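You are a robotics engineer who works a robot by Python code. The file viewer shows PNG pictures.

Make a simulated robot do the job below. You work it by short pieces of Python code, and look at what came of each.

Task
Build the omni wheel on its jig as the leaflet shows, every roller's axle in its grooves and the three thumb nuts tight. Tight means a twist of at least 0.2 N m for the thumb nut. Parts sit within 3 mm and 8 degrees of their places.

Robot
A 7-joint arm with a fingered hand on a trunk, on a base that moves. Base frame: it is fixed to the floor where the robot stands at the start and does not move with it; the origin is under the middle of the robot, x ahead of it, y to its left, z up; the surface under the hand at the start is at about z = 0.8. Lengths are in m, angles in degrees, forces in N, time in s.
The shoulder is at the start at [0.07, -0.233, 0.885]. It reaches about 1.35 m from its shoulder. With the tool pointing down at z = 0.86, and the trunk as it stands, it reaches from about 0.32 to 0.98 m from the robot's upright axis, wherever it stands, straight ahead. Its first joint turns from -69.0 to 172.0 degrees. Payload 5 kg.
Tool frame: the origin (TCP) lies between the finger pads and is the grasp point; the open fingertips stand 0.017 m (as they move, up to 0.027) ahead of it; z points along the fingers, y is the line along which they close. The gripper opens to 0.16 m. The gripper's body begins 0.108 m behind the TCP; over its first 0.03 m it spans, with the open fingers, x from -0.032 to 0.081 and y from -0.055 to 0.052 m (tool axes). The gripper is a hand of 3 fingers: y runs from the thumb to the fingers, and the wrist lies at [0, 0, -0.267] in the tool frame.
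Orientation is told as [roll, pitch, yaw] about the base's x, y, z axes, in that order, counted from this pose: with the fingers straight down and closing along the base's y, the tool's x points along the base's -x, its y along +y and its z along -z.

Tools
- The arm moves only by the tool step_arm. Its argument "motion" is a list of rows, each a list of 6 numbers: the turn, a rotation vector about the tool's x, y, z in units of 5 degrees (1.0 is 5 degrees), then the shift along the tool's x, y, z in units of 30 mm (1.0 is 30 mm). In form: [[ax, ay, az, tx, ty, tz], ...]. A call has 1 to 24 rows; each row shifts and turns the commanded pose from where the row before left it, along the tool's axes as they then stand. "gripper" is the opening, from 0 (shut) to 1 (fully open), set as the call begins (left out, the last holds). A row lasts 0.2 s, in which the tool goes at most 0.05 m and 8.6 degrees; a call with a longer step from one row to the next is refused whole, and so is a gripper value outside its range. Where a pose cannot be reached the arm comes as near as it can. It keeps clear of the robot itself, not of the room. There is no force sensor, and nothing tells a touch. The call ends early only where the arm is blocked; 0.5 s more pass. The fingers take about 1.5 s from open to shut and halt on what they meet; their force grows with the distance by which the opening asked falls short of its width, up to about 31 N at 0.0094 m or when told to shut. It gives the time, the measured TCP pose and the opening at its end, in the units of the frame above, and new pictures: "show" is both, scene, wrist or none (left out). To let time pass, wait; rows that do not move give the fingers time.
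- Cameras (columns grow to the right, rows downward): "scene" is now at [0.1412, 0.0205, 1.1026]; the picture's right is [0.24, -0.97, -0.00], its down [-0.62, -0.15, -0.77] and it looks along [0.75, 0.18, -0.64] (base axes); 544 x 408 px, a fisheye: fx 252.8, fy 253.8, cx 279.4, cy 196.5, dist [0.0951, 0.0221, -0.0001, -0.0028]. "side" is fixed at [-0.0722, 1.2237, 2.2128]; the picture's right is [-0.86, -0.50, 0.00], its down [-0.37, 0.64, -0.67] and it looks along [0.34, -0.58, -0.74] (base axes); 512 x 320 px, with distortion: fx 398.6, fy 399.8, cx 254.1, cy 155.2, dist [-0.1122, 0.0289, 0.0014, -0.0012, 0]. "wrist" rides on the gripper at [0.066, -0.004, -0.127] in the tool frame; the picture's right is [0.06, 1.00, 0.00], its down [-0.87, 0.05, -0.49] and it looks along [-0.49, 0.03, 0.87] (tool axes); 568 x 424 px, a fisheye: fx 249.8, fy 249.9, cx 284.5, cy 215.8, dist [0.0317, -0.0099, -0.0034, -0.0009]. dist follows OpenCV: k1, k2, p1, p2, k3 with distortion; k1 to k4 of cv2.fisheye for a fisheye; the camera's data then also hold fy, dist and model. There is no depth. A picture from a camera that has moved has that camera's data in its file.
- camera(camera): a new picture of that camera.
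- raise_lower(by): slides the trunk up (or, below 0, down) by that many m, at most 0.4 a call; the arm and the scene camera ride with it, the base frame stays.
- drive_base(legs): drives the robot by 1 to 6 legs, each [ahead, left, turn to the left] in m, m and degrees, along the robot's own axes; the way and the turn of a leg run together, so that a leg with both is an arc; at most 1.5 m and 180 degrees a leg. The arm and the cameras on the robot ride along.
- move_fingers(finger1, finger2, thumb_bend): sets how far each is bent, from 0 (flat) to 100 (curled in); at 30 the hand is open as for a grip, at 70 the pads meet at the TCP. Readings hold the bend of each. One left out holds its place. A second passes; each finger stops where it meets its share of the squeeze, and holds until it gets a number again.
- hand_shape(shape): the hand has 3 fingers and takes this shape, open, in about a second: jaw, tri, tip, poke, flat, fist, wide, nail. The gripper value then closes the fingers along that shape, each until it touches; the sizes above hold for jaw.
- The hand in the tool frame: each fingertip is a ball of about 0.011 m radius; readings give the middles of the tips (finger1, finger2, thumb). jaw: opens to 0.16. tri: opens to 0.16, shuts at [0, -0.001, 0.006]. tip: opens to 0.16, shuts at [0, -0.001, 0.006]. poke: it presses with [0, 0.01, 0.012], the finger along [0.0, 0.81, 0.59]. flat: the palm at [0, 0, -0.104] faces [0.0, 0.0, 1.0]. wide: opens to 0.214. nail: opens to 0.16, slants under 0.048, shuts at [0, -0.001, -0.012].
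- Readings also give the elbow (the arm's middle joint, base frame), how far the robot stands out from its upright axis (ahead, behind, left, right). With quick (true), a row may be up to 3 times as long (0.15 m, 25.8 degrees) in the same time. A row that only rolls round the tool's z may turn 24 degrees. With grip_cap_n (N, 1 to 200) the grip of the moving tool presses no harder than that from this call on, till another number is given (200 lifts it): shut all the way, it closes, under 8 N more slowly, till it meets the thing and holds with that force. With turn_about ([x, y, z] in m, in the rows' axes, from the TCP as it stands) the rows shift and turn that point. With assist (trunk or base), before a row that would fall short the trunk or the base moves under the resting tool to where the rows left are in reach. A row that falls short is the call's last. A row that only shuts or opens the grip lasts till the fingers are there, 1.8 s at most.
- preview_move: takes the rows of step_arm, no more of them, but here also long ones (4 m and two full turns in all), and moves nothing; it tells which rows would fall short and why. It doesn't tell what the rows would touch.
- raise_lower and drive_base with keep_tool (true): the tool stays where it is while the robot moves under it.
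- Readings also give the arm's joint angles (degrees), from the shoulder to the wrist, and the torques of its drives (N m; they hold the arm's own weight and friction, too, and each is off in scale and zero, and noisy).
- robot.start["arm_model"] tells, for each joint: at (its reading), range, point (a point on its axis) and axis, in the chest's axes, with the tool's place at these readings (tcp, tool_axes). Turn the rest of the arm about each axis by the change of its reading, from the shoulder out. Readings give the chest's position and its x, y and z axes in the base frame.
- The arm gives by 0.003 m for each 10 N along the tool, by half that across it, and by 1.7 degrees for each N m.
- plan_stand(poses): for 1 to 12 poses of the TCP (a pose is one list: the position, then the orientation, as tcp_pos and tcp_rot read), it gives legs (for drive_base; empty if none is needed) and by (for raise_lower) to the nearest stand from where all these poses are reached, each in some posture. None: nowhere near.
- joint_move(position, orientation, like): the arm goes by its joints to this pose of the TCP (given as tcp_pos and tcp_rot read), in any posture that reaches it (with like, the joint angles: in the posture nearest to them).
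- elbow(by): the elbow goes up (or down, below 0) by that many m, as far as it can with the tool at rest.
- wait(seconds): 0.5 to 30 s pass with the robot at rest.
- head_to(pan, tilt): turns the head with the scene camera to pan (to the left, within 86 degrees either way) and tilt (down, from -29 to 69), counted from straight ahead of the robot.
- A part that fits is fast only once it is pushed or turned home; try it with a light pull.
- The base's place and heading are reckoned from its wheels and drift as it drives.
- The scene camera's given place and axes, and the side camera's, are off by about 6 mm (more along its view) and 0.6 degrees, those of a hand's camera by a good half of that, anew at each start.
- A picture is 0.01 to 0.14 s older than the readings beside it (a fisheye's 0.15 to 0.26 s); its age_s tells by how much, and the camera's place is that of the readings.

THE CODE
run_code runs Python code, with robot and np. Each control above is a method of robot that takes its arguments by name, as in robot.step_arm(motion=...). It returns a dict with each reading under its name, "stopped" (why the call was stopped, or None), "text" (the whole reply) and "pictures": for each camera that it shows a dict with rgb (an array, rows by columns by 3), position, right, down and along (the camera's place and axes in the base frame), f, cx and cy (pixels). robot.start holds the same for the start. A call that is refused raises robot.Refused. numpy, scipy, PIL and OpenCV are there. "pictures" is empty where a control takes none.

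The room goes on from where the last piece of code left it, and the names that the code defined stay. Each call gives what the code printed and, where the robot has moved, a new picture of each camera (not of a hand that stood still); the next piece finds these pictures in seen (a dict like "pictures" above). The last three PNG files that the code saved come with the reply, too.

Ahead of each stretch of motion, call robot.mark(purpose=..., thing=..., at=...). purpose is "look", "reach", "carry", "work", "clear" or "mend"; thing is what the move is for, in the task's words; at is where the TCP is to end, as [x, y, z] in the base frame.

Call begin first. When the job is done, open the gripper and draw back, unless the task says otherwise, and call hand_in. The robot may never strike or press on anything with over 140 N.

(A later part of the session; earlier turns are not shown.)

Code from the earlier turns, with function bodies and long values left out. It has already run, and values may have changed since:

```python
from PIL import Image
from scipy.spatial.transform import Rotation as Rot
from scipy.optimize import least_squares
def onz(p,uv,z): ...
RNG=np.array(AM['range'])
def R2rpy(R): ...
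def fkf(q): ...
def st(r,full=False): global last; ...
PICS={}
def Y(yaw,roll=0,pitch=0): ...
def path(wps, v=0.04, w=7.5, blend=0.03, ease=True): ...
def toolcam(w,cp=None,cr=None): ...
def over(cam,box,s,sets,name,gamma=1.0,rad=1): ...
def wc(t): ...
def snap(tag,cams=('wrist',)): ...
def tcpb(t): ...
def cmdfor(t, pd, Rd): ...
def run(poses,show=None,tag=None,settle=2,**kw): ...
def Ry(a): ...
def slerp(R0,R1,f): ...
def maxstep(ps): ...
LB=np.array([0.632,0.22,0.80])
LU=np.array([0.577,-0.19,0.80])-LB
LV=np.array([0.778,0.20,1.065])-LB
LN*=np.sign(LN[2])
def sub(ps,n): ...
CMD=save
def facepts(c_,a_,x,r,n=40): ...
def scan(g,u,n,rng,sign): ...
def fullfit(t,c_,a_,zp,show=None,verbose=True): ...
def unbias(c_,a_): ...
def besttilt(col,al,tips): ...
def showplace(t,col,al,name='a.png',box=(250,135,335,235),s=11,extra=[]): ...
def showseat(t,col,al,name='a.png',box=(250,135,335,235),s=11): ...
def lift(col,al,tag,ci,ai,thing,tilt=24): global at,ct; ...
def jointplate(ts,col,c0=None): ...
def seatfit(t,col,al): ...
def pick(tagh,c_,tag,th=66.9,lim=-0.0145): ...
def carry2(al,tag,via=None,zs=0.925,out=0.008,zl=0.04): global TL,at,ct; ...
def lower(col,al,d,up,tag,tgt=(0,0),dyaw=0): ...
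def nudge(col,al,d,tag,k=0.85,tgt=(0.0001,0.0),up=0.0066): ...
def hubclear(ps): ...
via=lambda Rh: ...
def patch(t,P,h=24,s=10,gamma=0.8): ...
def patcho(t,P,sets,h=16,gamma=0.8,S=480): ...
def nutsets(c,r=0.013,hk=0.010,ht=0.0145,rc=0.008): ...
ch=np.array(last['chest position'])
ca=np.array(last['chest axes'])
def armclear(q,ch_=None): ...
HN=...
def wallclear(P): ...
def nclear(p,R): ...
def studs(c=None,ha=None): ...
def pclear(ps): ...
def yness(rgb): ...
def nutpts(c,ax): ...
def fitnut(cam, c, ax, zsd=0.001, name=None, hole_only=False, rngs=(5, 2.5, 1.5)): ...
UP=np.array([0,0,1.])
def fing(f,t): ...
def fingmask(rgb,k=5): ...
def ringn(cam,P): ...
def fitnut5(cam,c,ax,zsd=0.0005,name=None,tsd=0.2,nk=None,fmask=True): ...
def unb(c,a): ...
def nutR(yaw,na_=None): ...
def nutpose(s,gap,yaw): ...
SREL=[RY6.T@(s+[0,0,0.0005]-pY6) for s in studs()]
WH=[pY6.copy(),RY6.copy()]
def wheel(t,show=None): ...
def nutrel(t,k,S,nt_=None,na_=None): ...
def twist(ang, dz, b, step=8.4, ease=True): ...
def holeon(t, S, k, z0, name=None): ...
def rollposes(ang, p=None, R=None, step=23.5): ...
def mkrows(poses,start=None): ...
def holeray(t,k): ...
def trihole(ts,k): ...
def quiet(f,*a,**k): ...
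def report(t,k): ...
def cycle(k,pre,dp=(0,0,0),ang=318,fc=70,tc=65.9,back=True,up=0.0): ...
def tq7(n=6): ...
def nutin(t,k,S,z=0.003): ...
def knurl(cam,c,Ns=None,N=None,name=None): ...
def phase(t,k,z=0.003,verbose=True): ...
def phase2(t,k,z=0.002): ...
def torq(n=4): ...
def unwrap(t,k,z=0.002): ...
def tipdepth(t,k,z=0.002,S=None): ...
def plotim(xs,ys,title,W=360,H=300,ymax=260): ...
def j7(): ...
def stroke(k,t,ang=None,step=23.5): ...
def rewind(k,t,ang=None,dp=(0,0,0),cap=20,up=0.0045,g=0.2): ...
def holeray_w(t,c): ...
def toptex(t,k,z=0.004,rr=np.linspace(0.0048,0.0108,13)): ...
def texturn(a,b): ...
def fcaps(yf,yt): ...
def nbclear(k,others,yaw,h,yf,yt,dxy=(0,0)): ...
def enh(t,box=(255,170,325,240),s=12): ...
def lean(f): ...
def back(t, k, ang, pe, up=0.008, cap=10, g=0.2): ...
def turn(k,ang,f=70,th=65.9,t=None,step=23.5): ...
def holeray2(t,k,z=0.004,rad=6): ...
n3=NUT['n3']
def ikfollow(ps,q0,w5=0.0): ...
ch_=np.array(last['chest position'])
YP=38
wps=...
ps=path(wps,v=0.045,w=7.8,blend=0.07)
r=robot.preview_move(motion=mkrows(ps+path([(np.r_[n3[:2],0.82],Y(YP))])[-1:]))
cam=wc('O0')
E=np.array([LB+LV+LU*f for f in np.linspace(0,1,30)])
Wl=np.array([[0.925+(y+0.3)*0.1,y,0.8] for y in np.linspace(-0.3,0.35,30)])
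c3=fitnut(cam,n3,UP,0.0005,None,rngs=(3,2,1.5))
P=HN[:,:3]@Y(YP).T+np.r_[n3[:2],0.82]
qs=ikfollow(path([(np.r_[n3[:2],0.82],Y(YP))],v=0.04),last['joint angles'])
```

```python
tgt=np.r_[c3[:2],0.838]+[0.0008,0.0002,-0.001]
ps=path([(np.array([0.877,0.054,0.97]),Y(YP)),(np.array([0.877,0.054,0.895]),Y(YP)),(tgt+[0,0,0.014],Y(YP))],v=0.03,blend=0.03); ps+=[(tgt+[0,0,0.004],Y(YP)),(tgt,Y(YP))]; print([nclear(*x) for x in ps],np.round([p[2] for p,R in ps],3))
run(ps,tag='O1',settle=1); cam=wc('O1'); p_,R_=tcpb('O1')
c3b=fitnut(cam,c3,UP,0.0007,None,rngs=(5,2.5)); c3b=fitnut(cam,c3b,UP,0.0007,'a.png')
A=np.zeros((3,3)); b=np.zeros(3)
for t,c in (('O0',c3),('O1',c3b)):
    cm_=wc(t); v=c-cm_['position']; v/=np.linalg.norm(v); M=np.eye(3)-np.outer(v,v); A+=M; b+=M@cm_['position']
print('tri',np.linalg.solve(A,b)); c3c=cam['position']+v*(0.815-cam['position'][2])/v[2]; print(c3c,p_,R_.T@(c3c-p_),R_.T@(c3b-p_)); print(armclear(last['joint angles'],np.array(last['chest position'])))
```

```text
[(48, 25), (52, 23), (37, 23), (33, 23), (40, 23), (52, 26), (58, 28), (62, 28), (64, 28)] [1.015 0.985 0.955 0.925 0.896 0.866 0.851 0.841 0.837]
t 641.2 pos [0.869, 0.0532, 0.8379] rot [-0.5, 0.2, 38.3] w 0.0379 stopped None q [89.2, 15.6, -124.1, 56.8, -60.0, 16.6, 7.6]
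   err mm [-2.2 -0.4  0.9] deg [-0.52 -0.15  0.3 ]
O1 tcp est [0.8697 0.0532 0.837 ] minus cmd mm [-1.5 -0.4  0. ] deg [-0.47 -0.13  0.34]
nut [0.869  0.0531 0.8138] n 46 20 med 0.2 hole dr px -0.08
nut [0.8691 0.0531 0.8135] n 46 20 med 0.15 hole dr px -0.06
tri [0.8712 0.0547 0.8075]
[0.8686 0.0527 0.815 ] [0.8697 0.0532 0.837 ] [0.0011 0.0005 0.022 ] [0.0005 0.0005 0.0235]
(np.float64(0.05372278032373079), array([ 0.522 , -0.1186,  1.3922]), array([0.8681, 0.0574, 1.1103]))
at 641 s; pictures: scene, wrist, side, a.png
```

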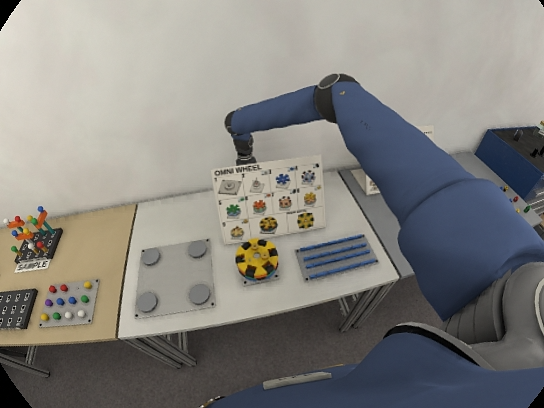

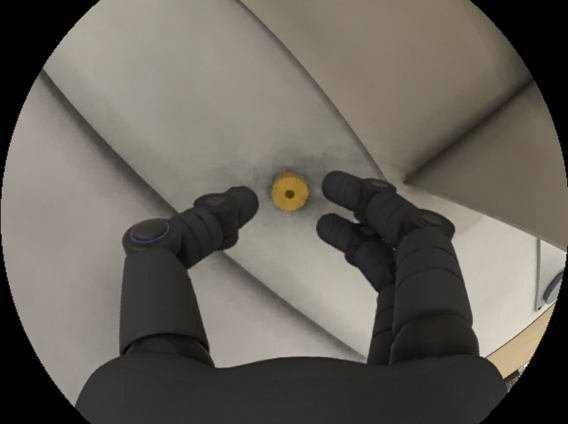

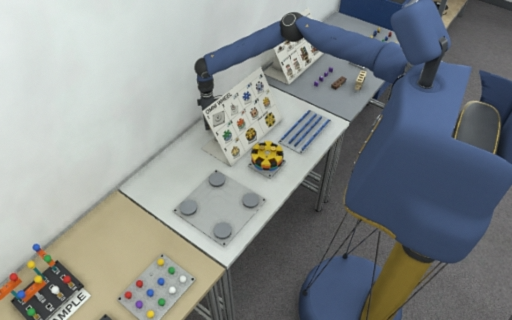

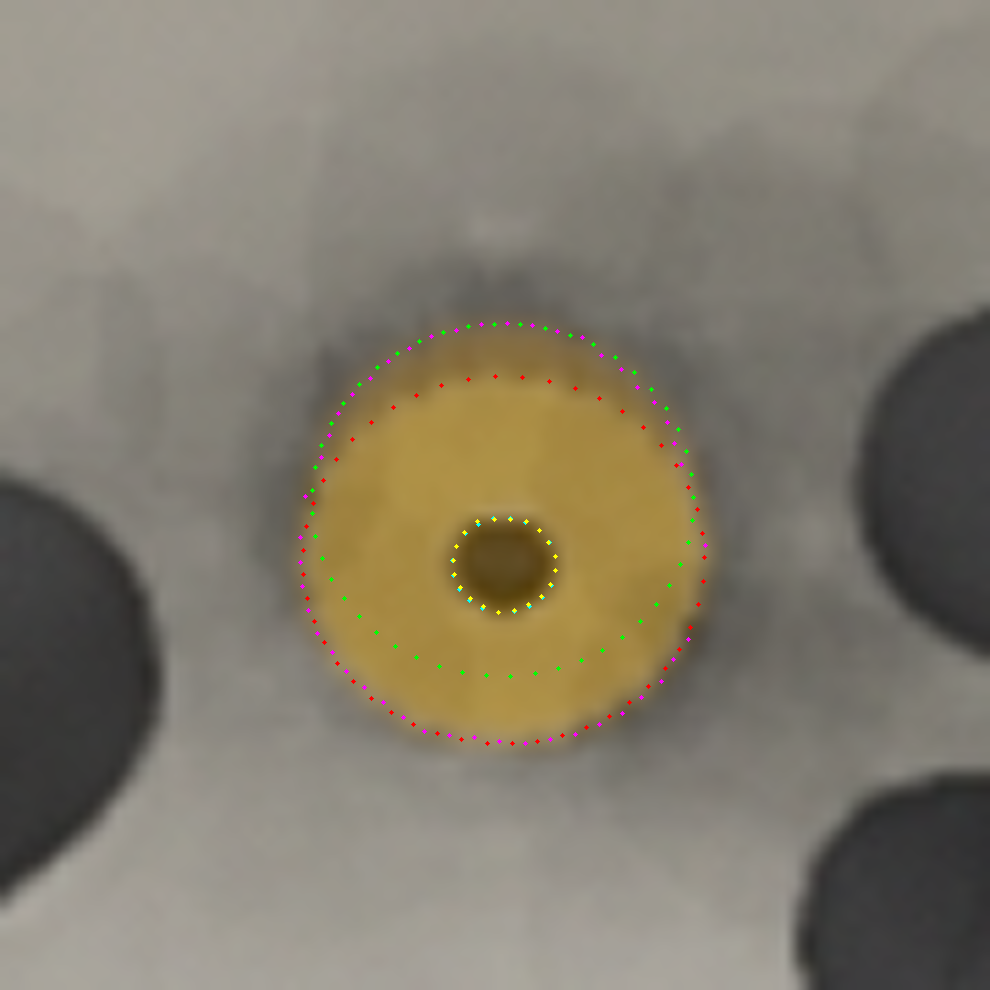

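```python
d=R_@np.array([0.0012,0.0004,0])+[0,0,-0.0166]
run(path([(CMD[0]+d,CMD[1])],v=0.008)+[(CMD[0]+d,CMD[1])],gripper=0.2,grip_cap_n=10)
fing(69.8,66.0); snap('O2')
tc=toolcam(PICS['O2']['wrist']); c_,a_=fitnut5(tc,[0,0.001,0.006],[0,0,-1.],0.003,None); c_,a_=fitnut5(tc,c_,a_,0.003,'a.png')
if last['grip_width']>0.019 and abs(c_[0])<0.004 and c_[2]<0.0092:
    robot.mark(purpose='carry',thing='thumb nut 3',at=[0.4886,0.1534,0.908])
    run(path([(CMD[0]+[0.002,0,0.02],CMD[1])],v=0.008),tag='O3',settle=1); print(last['fingertips'],last['bend'])
    tc=toolcam(PICS['O3']['wrist']); c_,a_=fitnut5(tc,c_,a_,0.003,None); c_,a_=fitnut5(tc,c_,a_,0.003,'b.png'); print(unb(c_,a_))
```

```text
t 642.5 pos [0.8704, 0.0516, 0.8189] rot [-0.5, 0.2, 38.3] w 0.0303 stopped None q [87.9, 15.3, -124.2, 55.7, -59.3, 16.3, 7.2]
   err mm [ 0.4 -1.5 -1.5] deg [-0.52 -0.15  0.3 ]
t 643.8 pos [0.8695, 0.0525, 0.822] rot [-0.2, 0.2, 38.4] w 0.0242 stopped None q [88.0, 15.4, -124.2, 55.7, -59.2, 16.4, 7.1]
    [[0.0143, 0.0154, 0.0065], [-0.0148, 0.0195, 0.0087], [0.0004, -0.0212, 0.0055]] [68.0, 65.0, 66.0]
O2 tcp est [0.8689 0.053  0.8209] minus cmd mm [-1.1 -0.2  0.5] deg [-0.23 -0.03  0.39]
nut5 [-1.75  2.16  8.2 ] tilt deg [-1.2  2.1] n 34 5 24 med 0.15
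nut5 [-1.76  2.16  8.22] tilt deg [-1.2  2.1] n 34 5 24 med 0.15
t 645.3 pos [0.8703, 0.0527, 0.8401] rot [-0.4, 0.2, 38.3] w 0.0223 stopped None q [89.7, 15.6, -125.0, 57.1, -59.5, 17.2, 8.1]
   err mm [-1.7 -0.4 -0.3] deg [-0.44 -0.09  0.3 ]
O3 tcp est [0.8713 0.0529 0.8398] minus cmd mm [-0.7 -0.3 -0.6] deg [-0.41 -0.13  0.31]
[[0.015, 0.0138, 0.0068], [-0.0151, 0.0173, 0.0079], [0.0004, -0.0212, 0.0055]] [69.0, 66.0, 66.0]
nut5 [-3.23  1.06  8.93] tilt deg [-5.3  2.3] n 19 15 24 med 0.08
nut5 [-3.23  1.06  8.93] tilt deg [-5.3  2.4] n 19 15 24 med 0.08
(array([-0.0022,  0.001 ,  0.007 ]), array([-0.1067,  0.0471, -0.9932]))
at 645 s; pictures: scene, wrist, side, a.png, b.png
```

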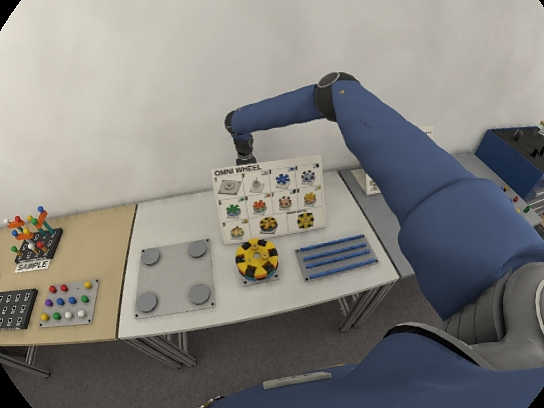

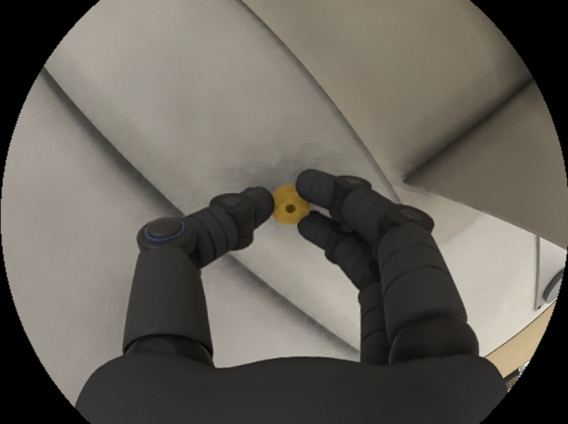

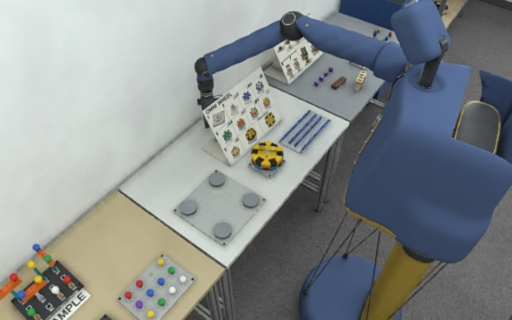

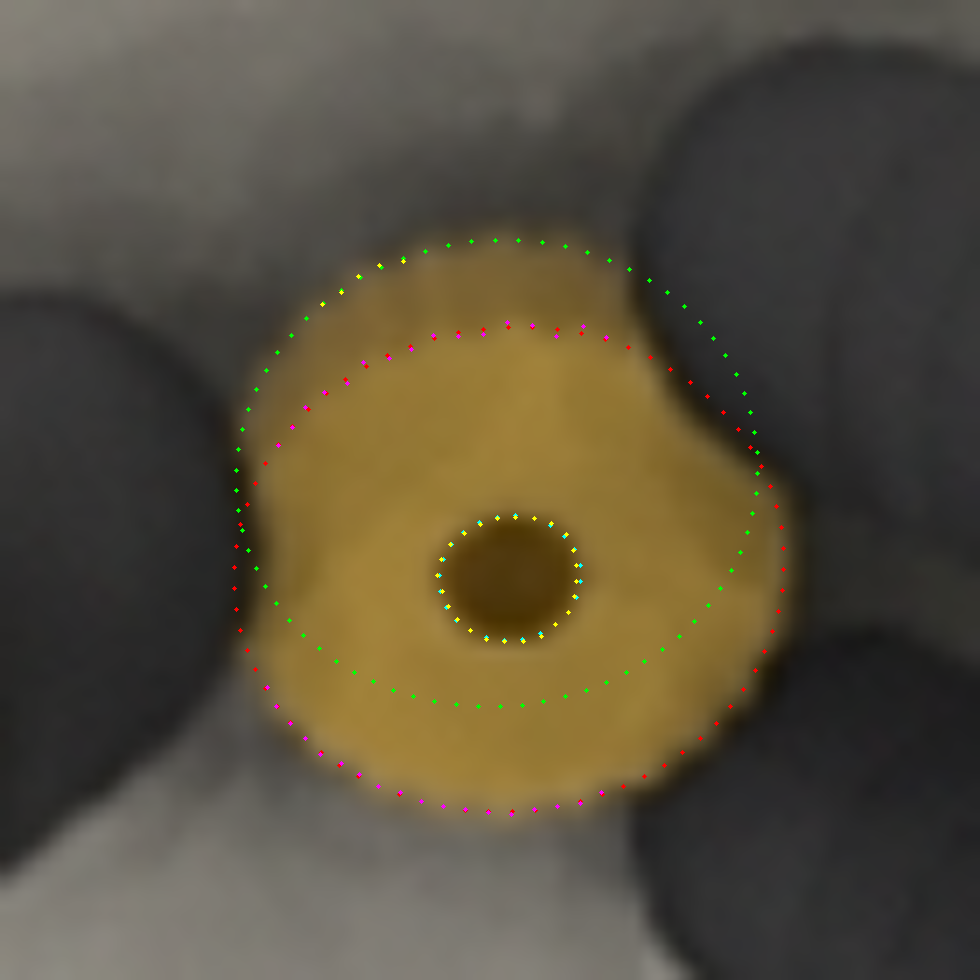

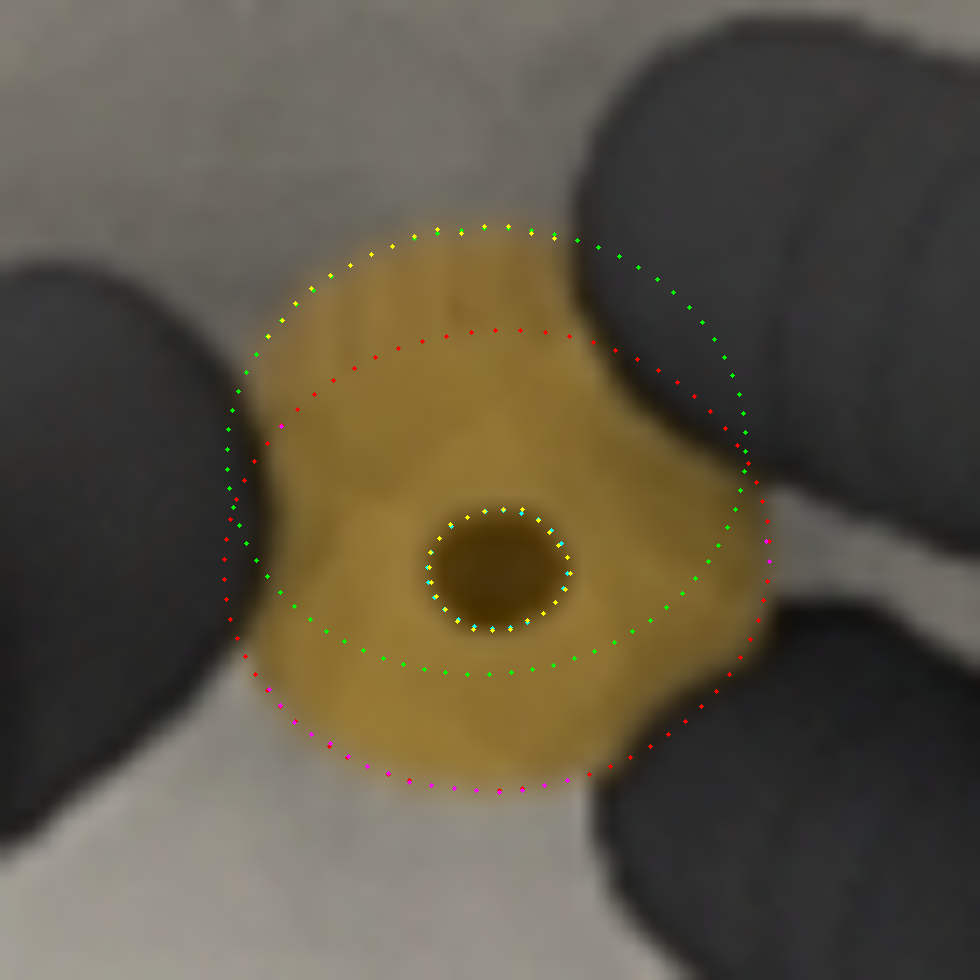

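```python
NT=np.array([-0.0019,0.001,0.0064]); NA=np.array([-0.10,0.045,-0.994]); NA/=np.linalg.norm(NA)
quiet(wheel,'N7'); S=[WH[0]+WH[1]@s for s in SREL]; print(S[1])
YS=234; pt,Rt=nutpose(S[1],0.005,YS); pt=pt-np.array([-0.002,-0.0022,-0.0015]); print(pt,R2rpy(Rt))
wps=[(np.array([0.877,0.054,0.895]),Y(38)),(np.array([0.877,0.054,1.05]),Y(39)),(np.array([0.862,0.058,1.138]),Y(55)),(np.array([0.66,0.11,1.135]),Y(110)),(np.array([0.515,0.15,1.01]),Y(165))]
ps1=path(wps,v=0.04,w=8.2,blend=0.05); print(len(ps1),maxstep(ps1),[nclear(*x) for x in ps1])
C0=CMD; CMD=[ps1[-1][0],ps1[-1][1]]
ps2=path([(pt+[0,0,0.03],slerp(ps1[-1][1],Rt,0.72)),(pt+[0,0,0.010],slerp(ps1[-1][1],Rt,0.95))],v=0.03,w=8,blend=0.03)+[(pt+[0,0,0.004],Rt),(pt,Rt)]; print(len(ps2),maxstep(ps2),[nclear(*x) for x in ps2],np.round([p[2] for p,R in ps2],3)); CMD=C0
r=robot.preview_move(motion=mkrows(sub(ps1,12)+sub(ps2,5))); print(r['text'][:400])
```

```text
[0.4874 0.1528 0.894 ]
[0.4898 0.1578 0.9216] [   2.5921   -5.739  -126.1299]
22 [ 8.2 39.8] [(55, 26), (39, 23), (34, 22), (49, 22), (49, 22), (58, 23), (67, 24), (76, 33), (68, 53), (55, 82), (54, 111), (54, 141), (57, 173), (72, 206), (89, 237), (104, 255), (117, 270), (130, 286), (143, 303), (157, 321), (165, 341), (170, 352)]
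12 [7.3 9.4] [(168, 353), (165, 357), (162, 361), (159, 368), (156, 375), (152, 384), (148, 389), (143, 393), (138, 397), (135, 399), (131, 401), (129, 401)] [1.006 0.997 0.989 0.98  0.971 0.963 0.954 0.945 0.936 0.932 0.926 0.922]
every row is in reach
fingertips at the last pose, as now bent (base frame): [[0.507, 0.16, 0.913], [0.492, 0.133, 0.914], [0.47, 0.168, 0.914]]
at 645 s; pictures: scene, wrist, side
```

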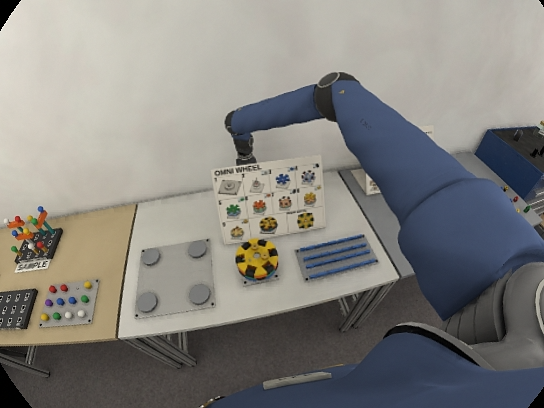

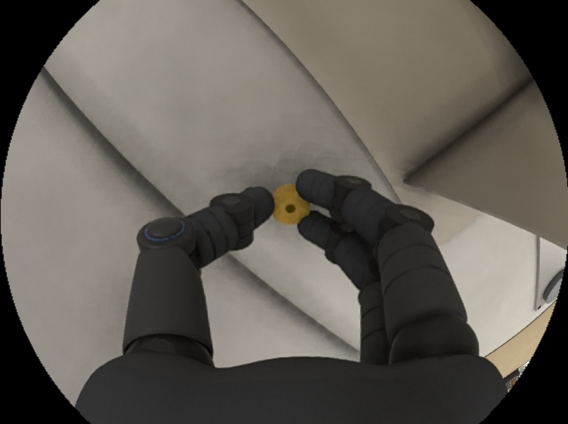

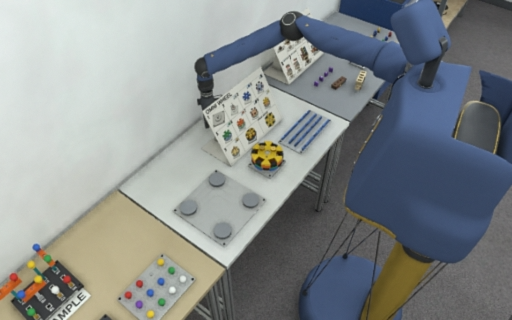

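```python
run(ps1); run(ps2,tag='O4',settle=1)
S=wheel('O4','a.png'); tc=toolcam(PICS['O4']['wrist']); c4,a4=fitnut5(tc,c_,a_,0.003,None); c4,a4=fitnut5(tc,c4,a4,0.003,'b.png'); print(unb(c4,a4),last['fingertips']); nutrel('O4',1,S); nutrel('O4',1,S,*unb(c4,a4)); nutrel('O4',1,S,*unb(c_,a_))
```

```text
t 650.2 pos [0.5117, 0.1496, 1.0102] rot [0.2, 0.2, 165.1] w 0.0218 stopped None q [112.5, 24.9, -126.4, 122.5, -57.7, 3.4, -73.2]
   err mm [-3.3 -0.4  0.2] deg [-0.24 -0.14  0.1 ]
t 652.9 pos [0.4876, 0.1549, 0.9203] rot [2.9, -5.9, -125.9] w 0.0218 stopped None q [104.0, 18.6, -128.1, 119.3, -60.9, -2.3, -139.0]
   err mm [-2.2 -2.9 -1.3] deg [-0.31 -0.15  0.26]
O4 tcp est [0.4875 0.1554 0.9208] minus cmd mm [-2.3 -2.4 -0.8] deg [-0.31 -0.13  0.22]
yellow p [0.5    0.1249 0.883 ] rpy [  0.     0.   -36.66] n 77 med px 0.31 sd [0.07 0.15 0.2  2.15] 
nut5 [-3.57  1.61  9.92] tilt deg [-0.2  3.2] n 17 15 24 med 0.12
nut5 [-3.58  1.61  9.94] tilt deg [-0.1  3.5] n 17 15 24 med 0.11
(array([-0.0026,  0.0015,  0.008 ]), array([-0.0163,  0.0669, -0.9976])) [[0.0156, 0.0126, 0.0076], [-0.0151, 0.0173, 0.0079], [0.0001, -0.0198, 0.0042]]
O4 nut bottom - stud tip mm [ 0.21 -0.43  6.28] tilt [-0.1  0.3] tcp-cmd [-2.2 -2.9 -0.3] tq [44.59, 0.77, 17.57, -1.37, -0.38, -0.18, 0.16]
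O4 nut bottom - stud tip mm [-0.83 -2.29  4.81] tilt [3.7 3.5] tcp-cmd [-2.2 -2.9 -0.3] tq [44.59, 0.77, 17.57, -1.37, -0.38, -0.18, 0.16]
O4 nut bottom - stud tip mm [-0.01 -0.65  5.69] tilt [-0.3 -0. ] tcp-cmd [-2.2 -2.9 -0.3] tq [44.59, 0.77, 17.57, -1.37, -0.38, -0.18, 0.16]
at 653 s; pictures: scene, wrist, side, a.png, b.png
```

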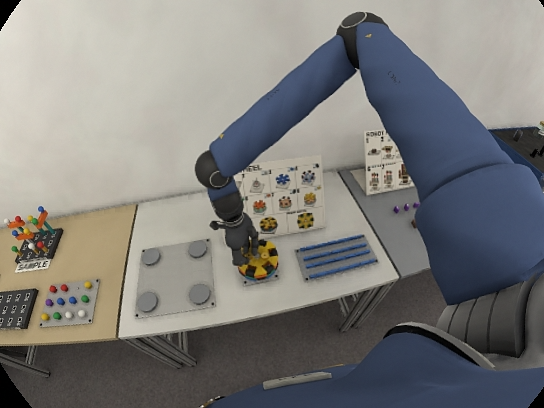

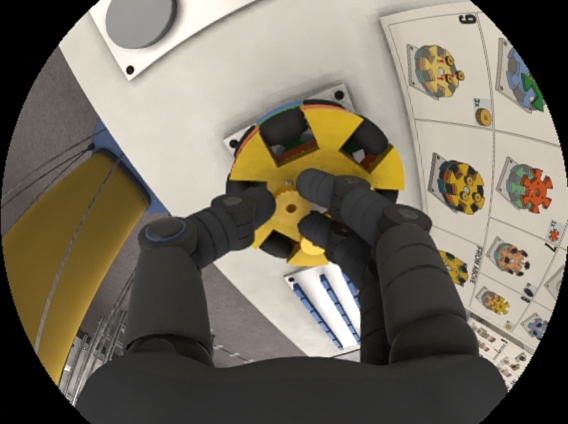

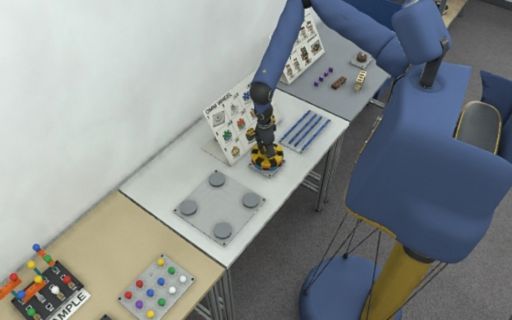

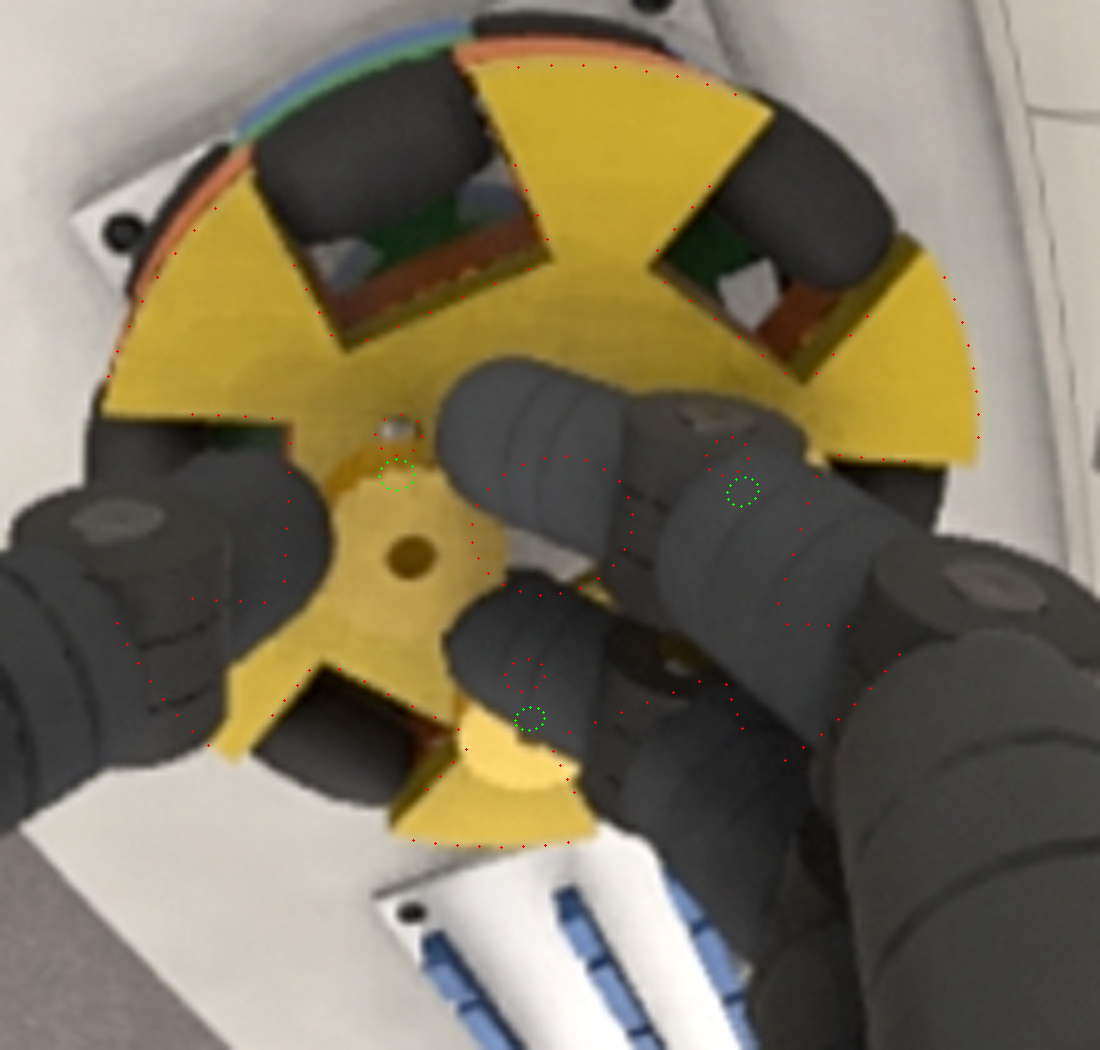

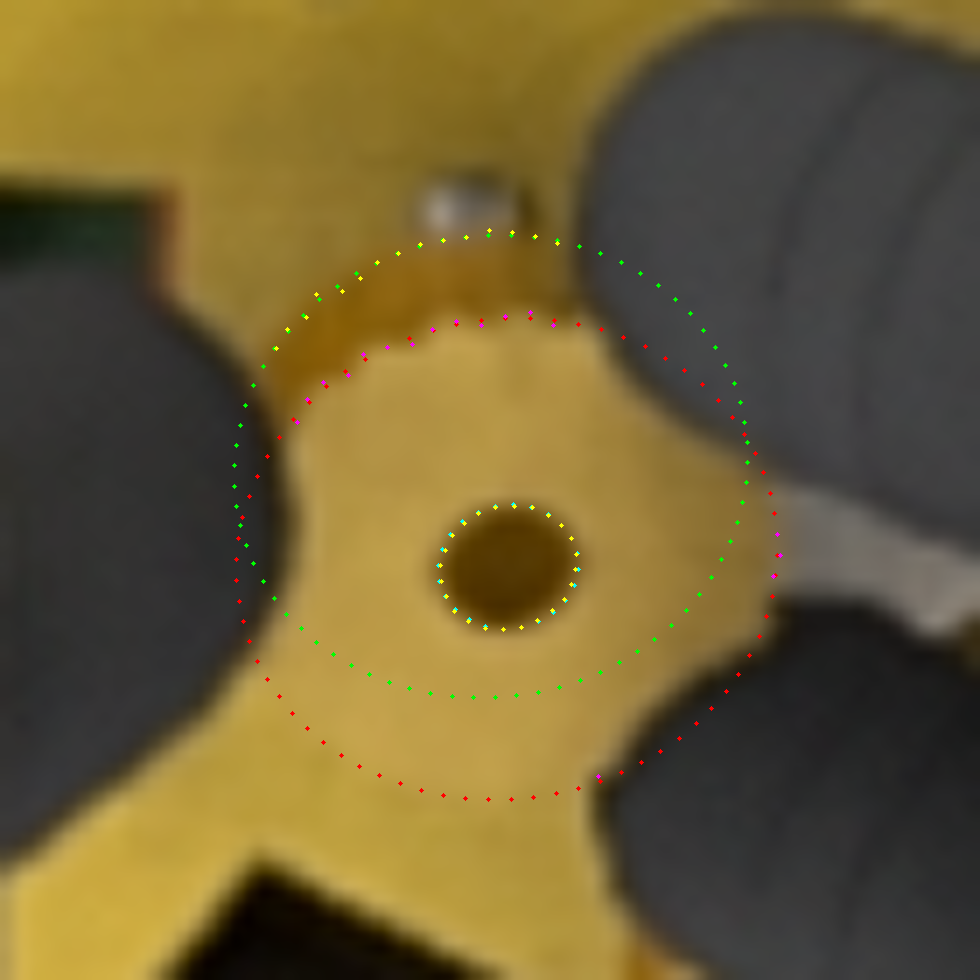

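```python
NT=np.array([-0.0018,0.0015,0.0064]); NA=np.array([-0.035,0.06,-0.998]); NA/=np.linalg.norm(NA)
nutrel('O4',1,S); pd_,Rd_=nutpose(S[1],0.0013,234.2); pc,Rc=cmdfor('O4',pd_,Rd_); print(pc-CMD[0],R2rpy(Rc))
p0,R0=CMD[0].copy(),CMD[1].copy()
ps=[(np.r_[p0[:2]+(pc-p0)[:2]*f,p0[2]+(pc-p0)[2]*g],slerp(R0,Rc,f)) for f,g in ((0.4,0.15),(0.85,0.4),(1,0.75),(1,1))]
run(ps,tag='O5',settle=1); S=wheel('O5','a.png'); tc=toolcam(PICS['O5']['wrist']); c5,a5=fitnut5(tc,c4,a4,0.003,None); c5,a5=fitnut5(tc,c5,a5,0.003,'b.png'); print(last['fingertips']); nutrel('O5',1,S)
```

```text
O4 nut bottom - stud tip mm [-0.08 -1.3   6.34] tilt [2.7 2.9] tcp-cmd [-2.2 -2.9 -0.3] tq [44.59, 0.77, 17.57, -1.37, -0.38, -0.18, 0.16]
[-0.0009  0.0002 -0.0049] [   3.1419   -1.8062 -126.1008]
t 653.9 pos [0.4853, 0.1559, 0.9155] rot [3.3, -1.7, -126.0] w 0.0218 stopped None q [103.5, 20.7, -128.2, 121.4, -58.7, -7.0, -139.2]
   err mm [-3.6 -2.1 -1.3] deg [-0.01 -0.19  0.11]
O5 tcp est [0.4862 0.1555 0.9157] minus cmd mm [-2.7 -2.5 -1.1] deg [-0.09 -0.16  0.14]
yellow p [0.5001 0.1254 0.8832] rpy [  0.     0.   -36.64] n 76 med px 0.35 sd [0.08 0.14 0.18 2.07] 
nut5 [-3.39  1.56  9.5 ] tilt deg [0.5 6.2] n 16 10 24 med 0.07
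nut5 [-3.38  1.56  9.48] tilt deg [0.5 6.2] n 16 10 24 med 0.07
[[0.0156, 0.0126, 0.0076], [-0.0151, 0.0173, 0.0079], [0.0001, -0.0198, 0.0042]]
O5 nut bottom - stud tip mm [-0.29  0.17  0.01] tilt [-0.  -0.3] tcp-cmd [-2.4 -2.4 -1.4] tq [43.61, 0.17, 18.23, -0.62, -0.18, -0.2, 0.06]
at 654 s; pictures: scene, wrist, side, a.png, b.png
```

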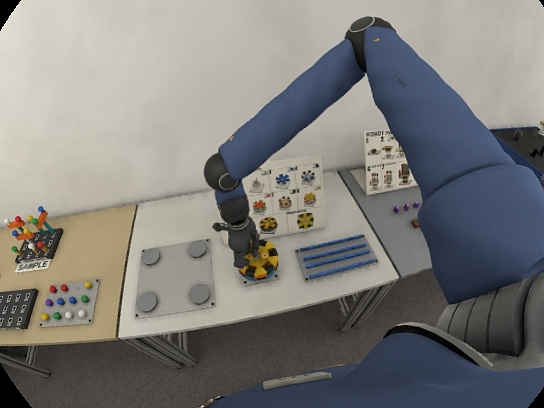

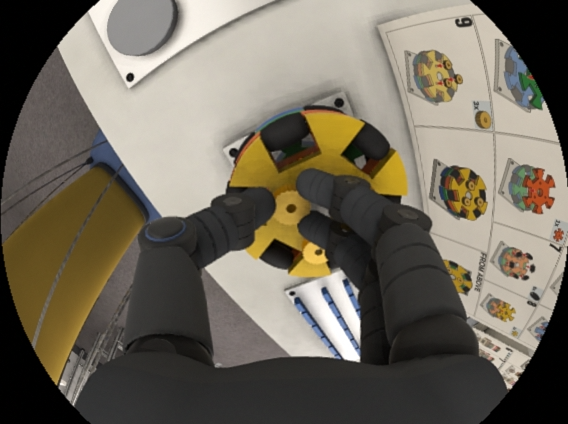

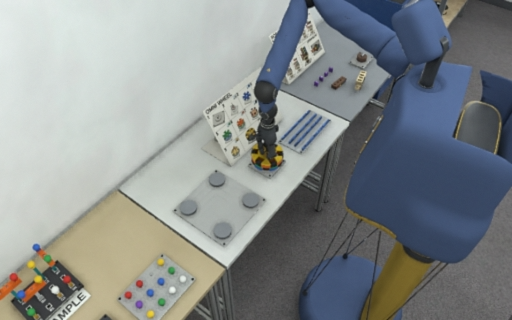

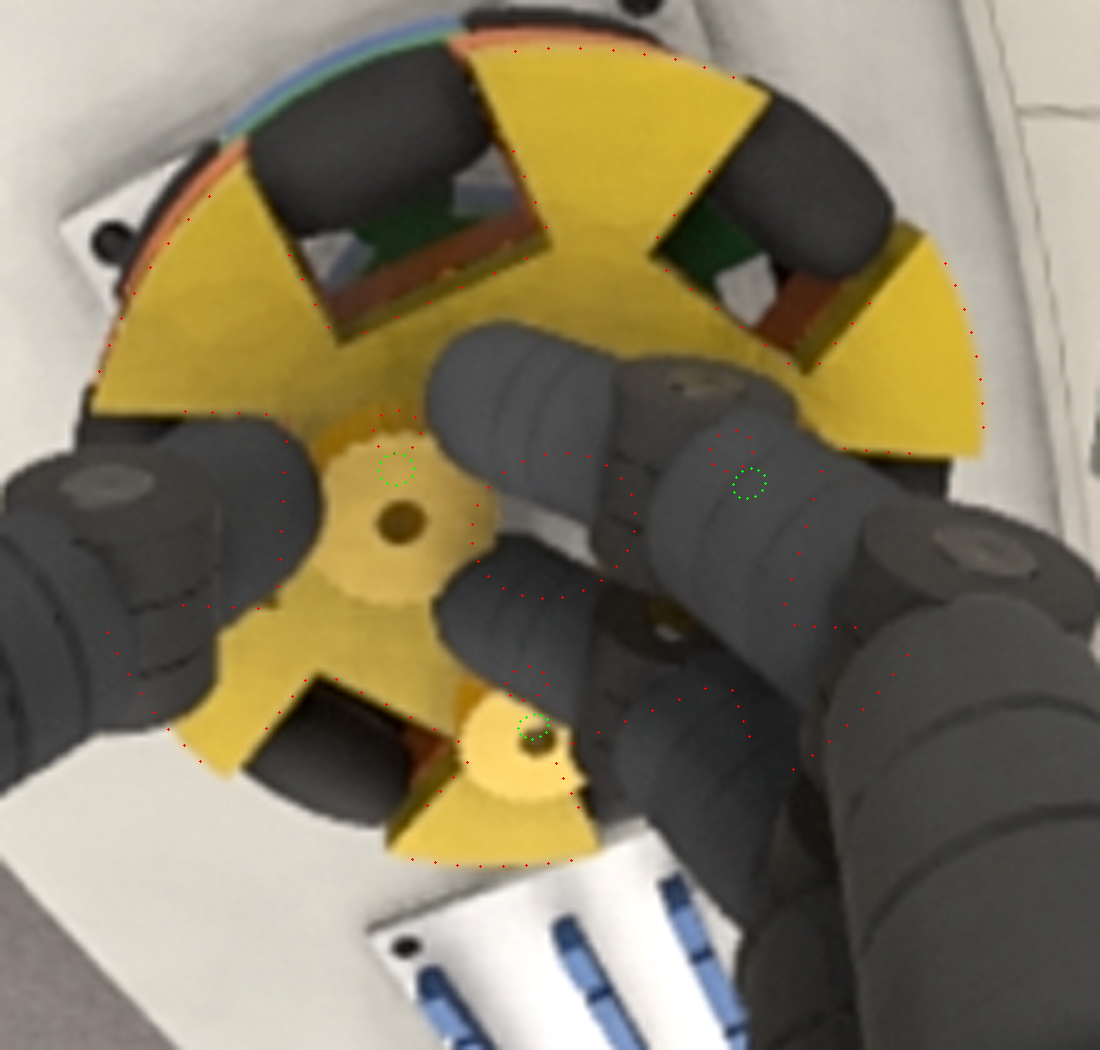

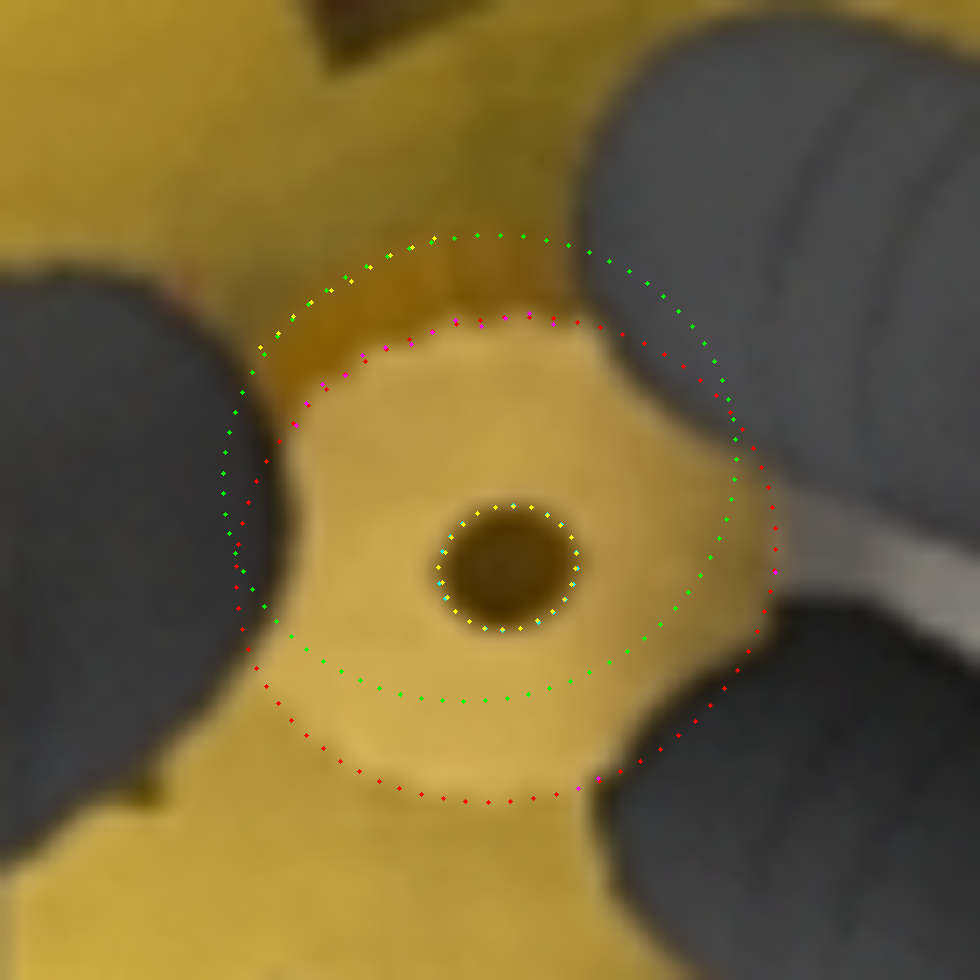

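```python
p_,R_=tcpb('O5'); dl=np.array([0.0003,-0.0002,0])+R_@np.array([0,0.0002,0])
p0=CMD[0].copy(); ps=[(p0+dl*min(1,2*f)-[0,0,0.003*f],CMD[1]) for f in (0.25,0.5,0.75,1.0)]
run(ps,tag='O6',settle=1); S=wheel('O6'); tc=toolcam(PICS['O6']['wrist']); c6,a6=fitnut5(tc,c5,a5,0.003,None); c6,a6=fitnut5(tc,c6,a6,0.003,'b.png'); print(last['fingertips']); nutrel('O6',1,S); holeon('O6',S,1,0.012,'a.png')
Image.fromarray(np.vstack([enh('O5',s=9),enh('O6',s=9)])).save('c.png')
```

```text
t 655.4 pos [0.4879, 0.1564, 0.9126] rot [3.5, -1.7, -125.9] w 0.022 stopped None q [103.2, 20.7, -128.3, 121.2, -58.6, -7.2, -139.3]
   err mm [-1.4 -1.3 -1.2] deg [-0.12 -0.35  0.21]
O6 tcp est [0.4874 0.1563 0.9131] minus cmd mm [-1.9 -1.4 -0.7] deg [-0.13 -0.29  0.15]
yellow p [0.5004 0.127  0.8841] rpy [  0.     0.   -36.57] n 72 med px 0.32 sd [0.08 0.14 0.18 1.93] 
nut5 [-6.51  0.19 23.08] tilt deg [17.9  4.1] n 14 18 24 med 0.17
nut5 [-5.22 -0.28 22.56] tilt deg [23.6 -0.4] n 30 15 24 med 0.28
[[0.0156, 0.0126, 0.0076], [-0.0146, 0.0121, 0.0099], [0.0003, -0.0202, 0.0052]]
O6 nut bottom - stud tip mm [-0.01 -1.   -2.8 ] tilt [-0.1 -0.2] tcp-cmd [-2.3 -1.6 -0.3] tq [43.19, -0.77, 18.21, -0.71, 0.02, 0.42, 0.07]
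O6 nut top over stud tip 5.15 over cover 16.08 sideways -1.17 n 24
at 655 s; pictures: scene, wrist, side, b.png, a.png, c.png
```

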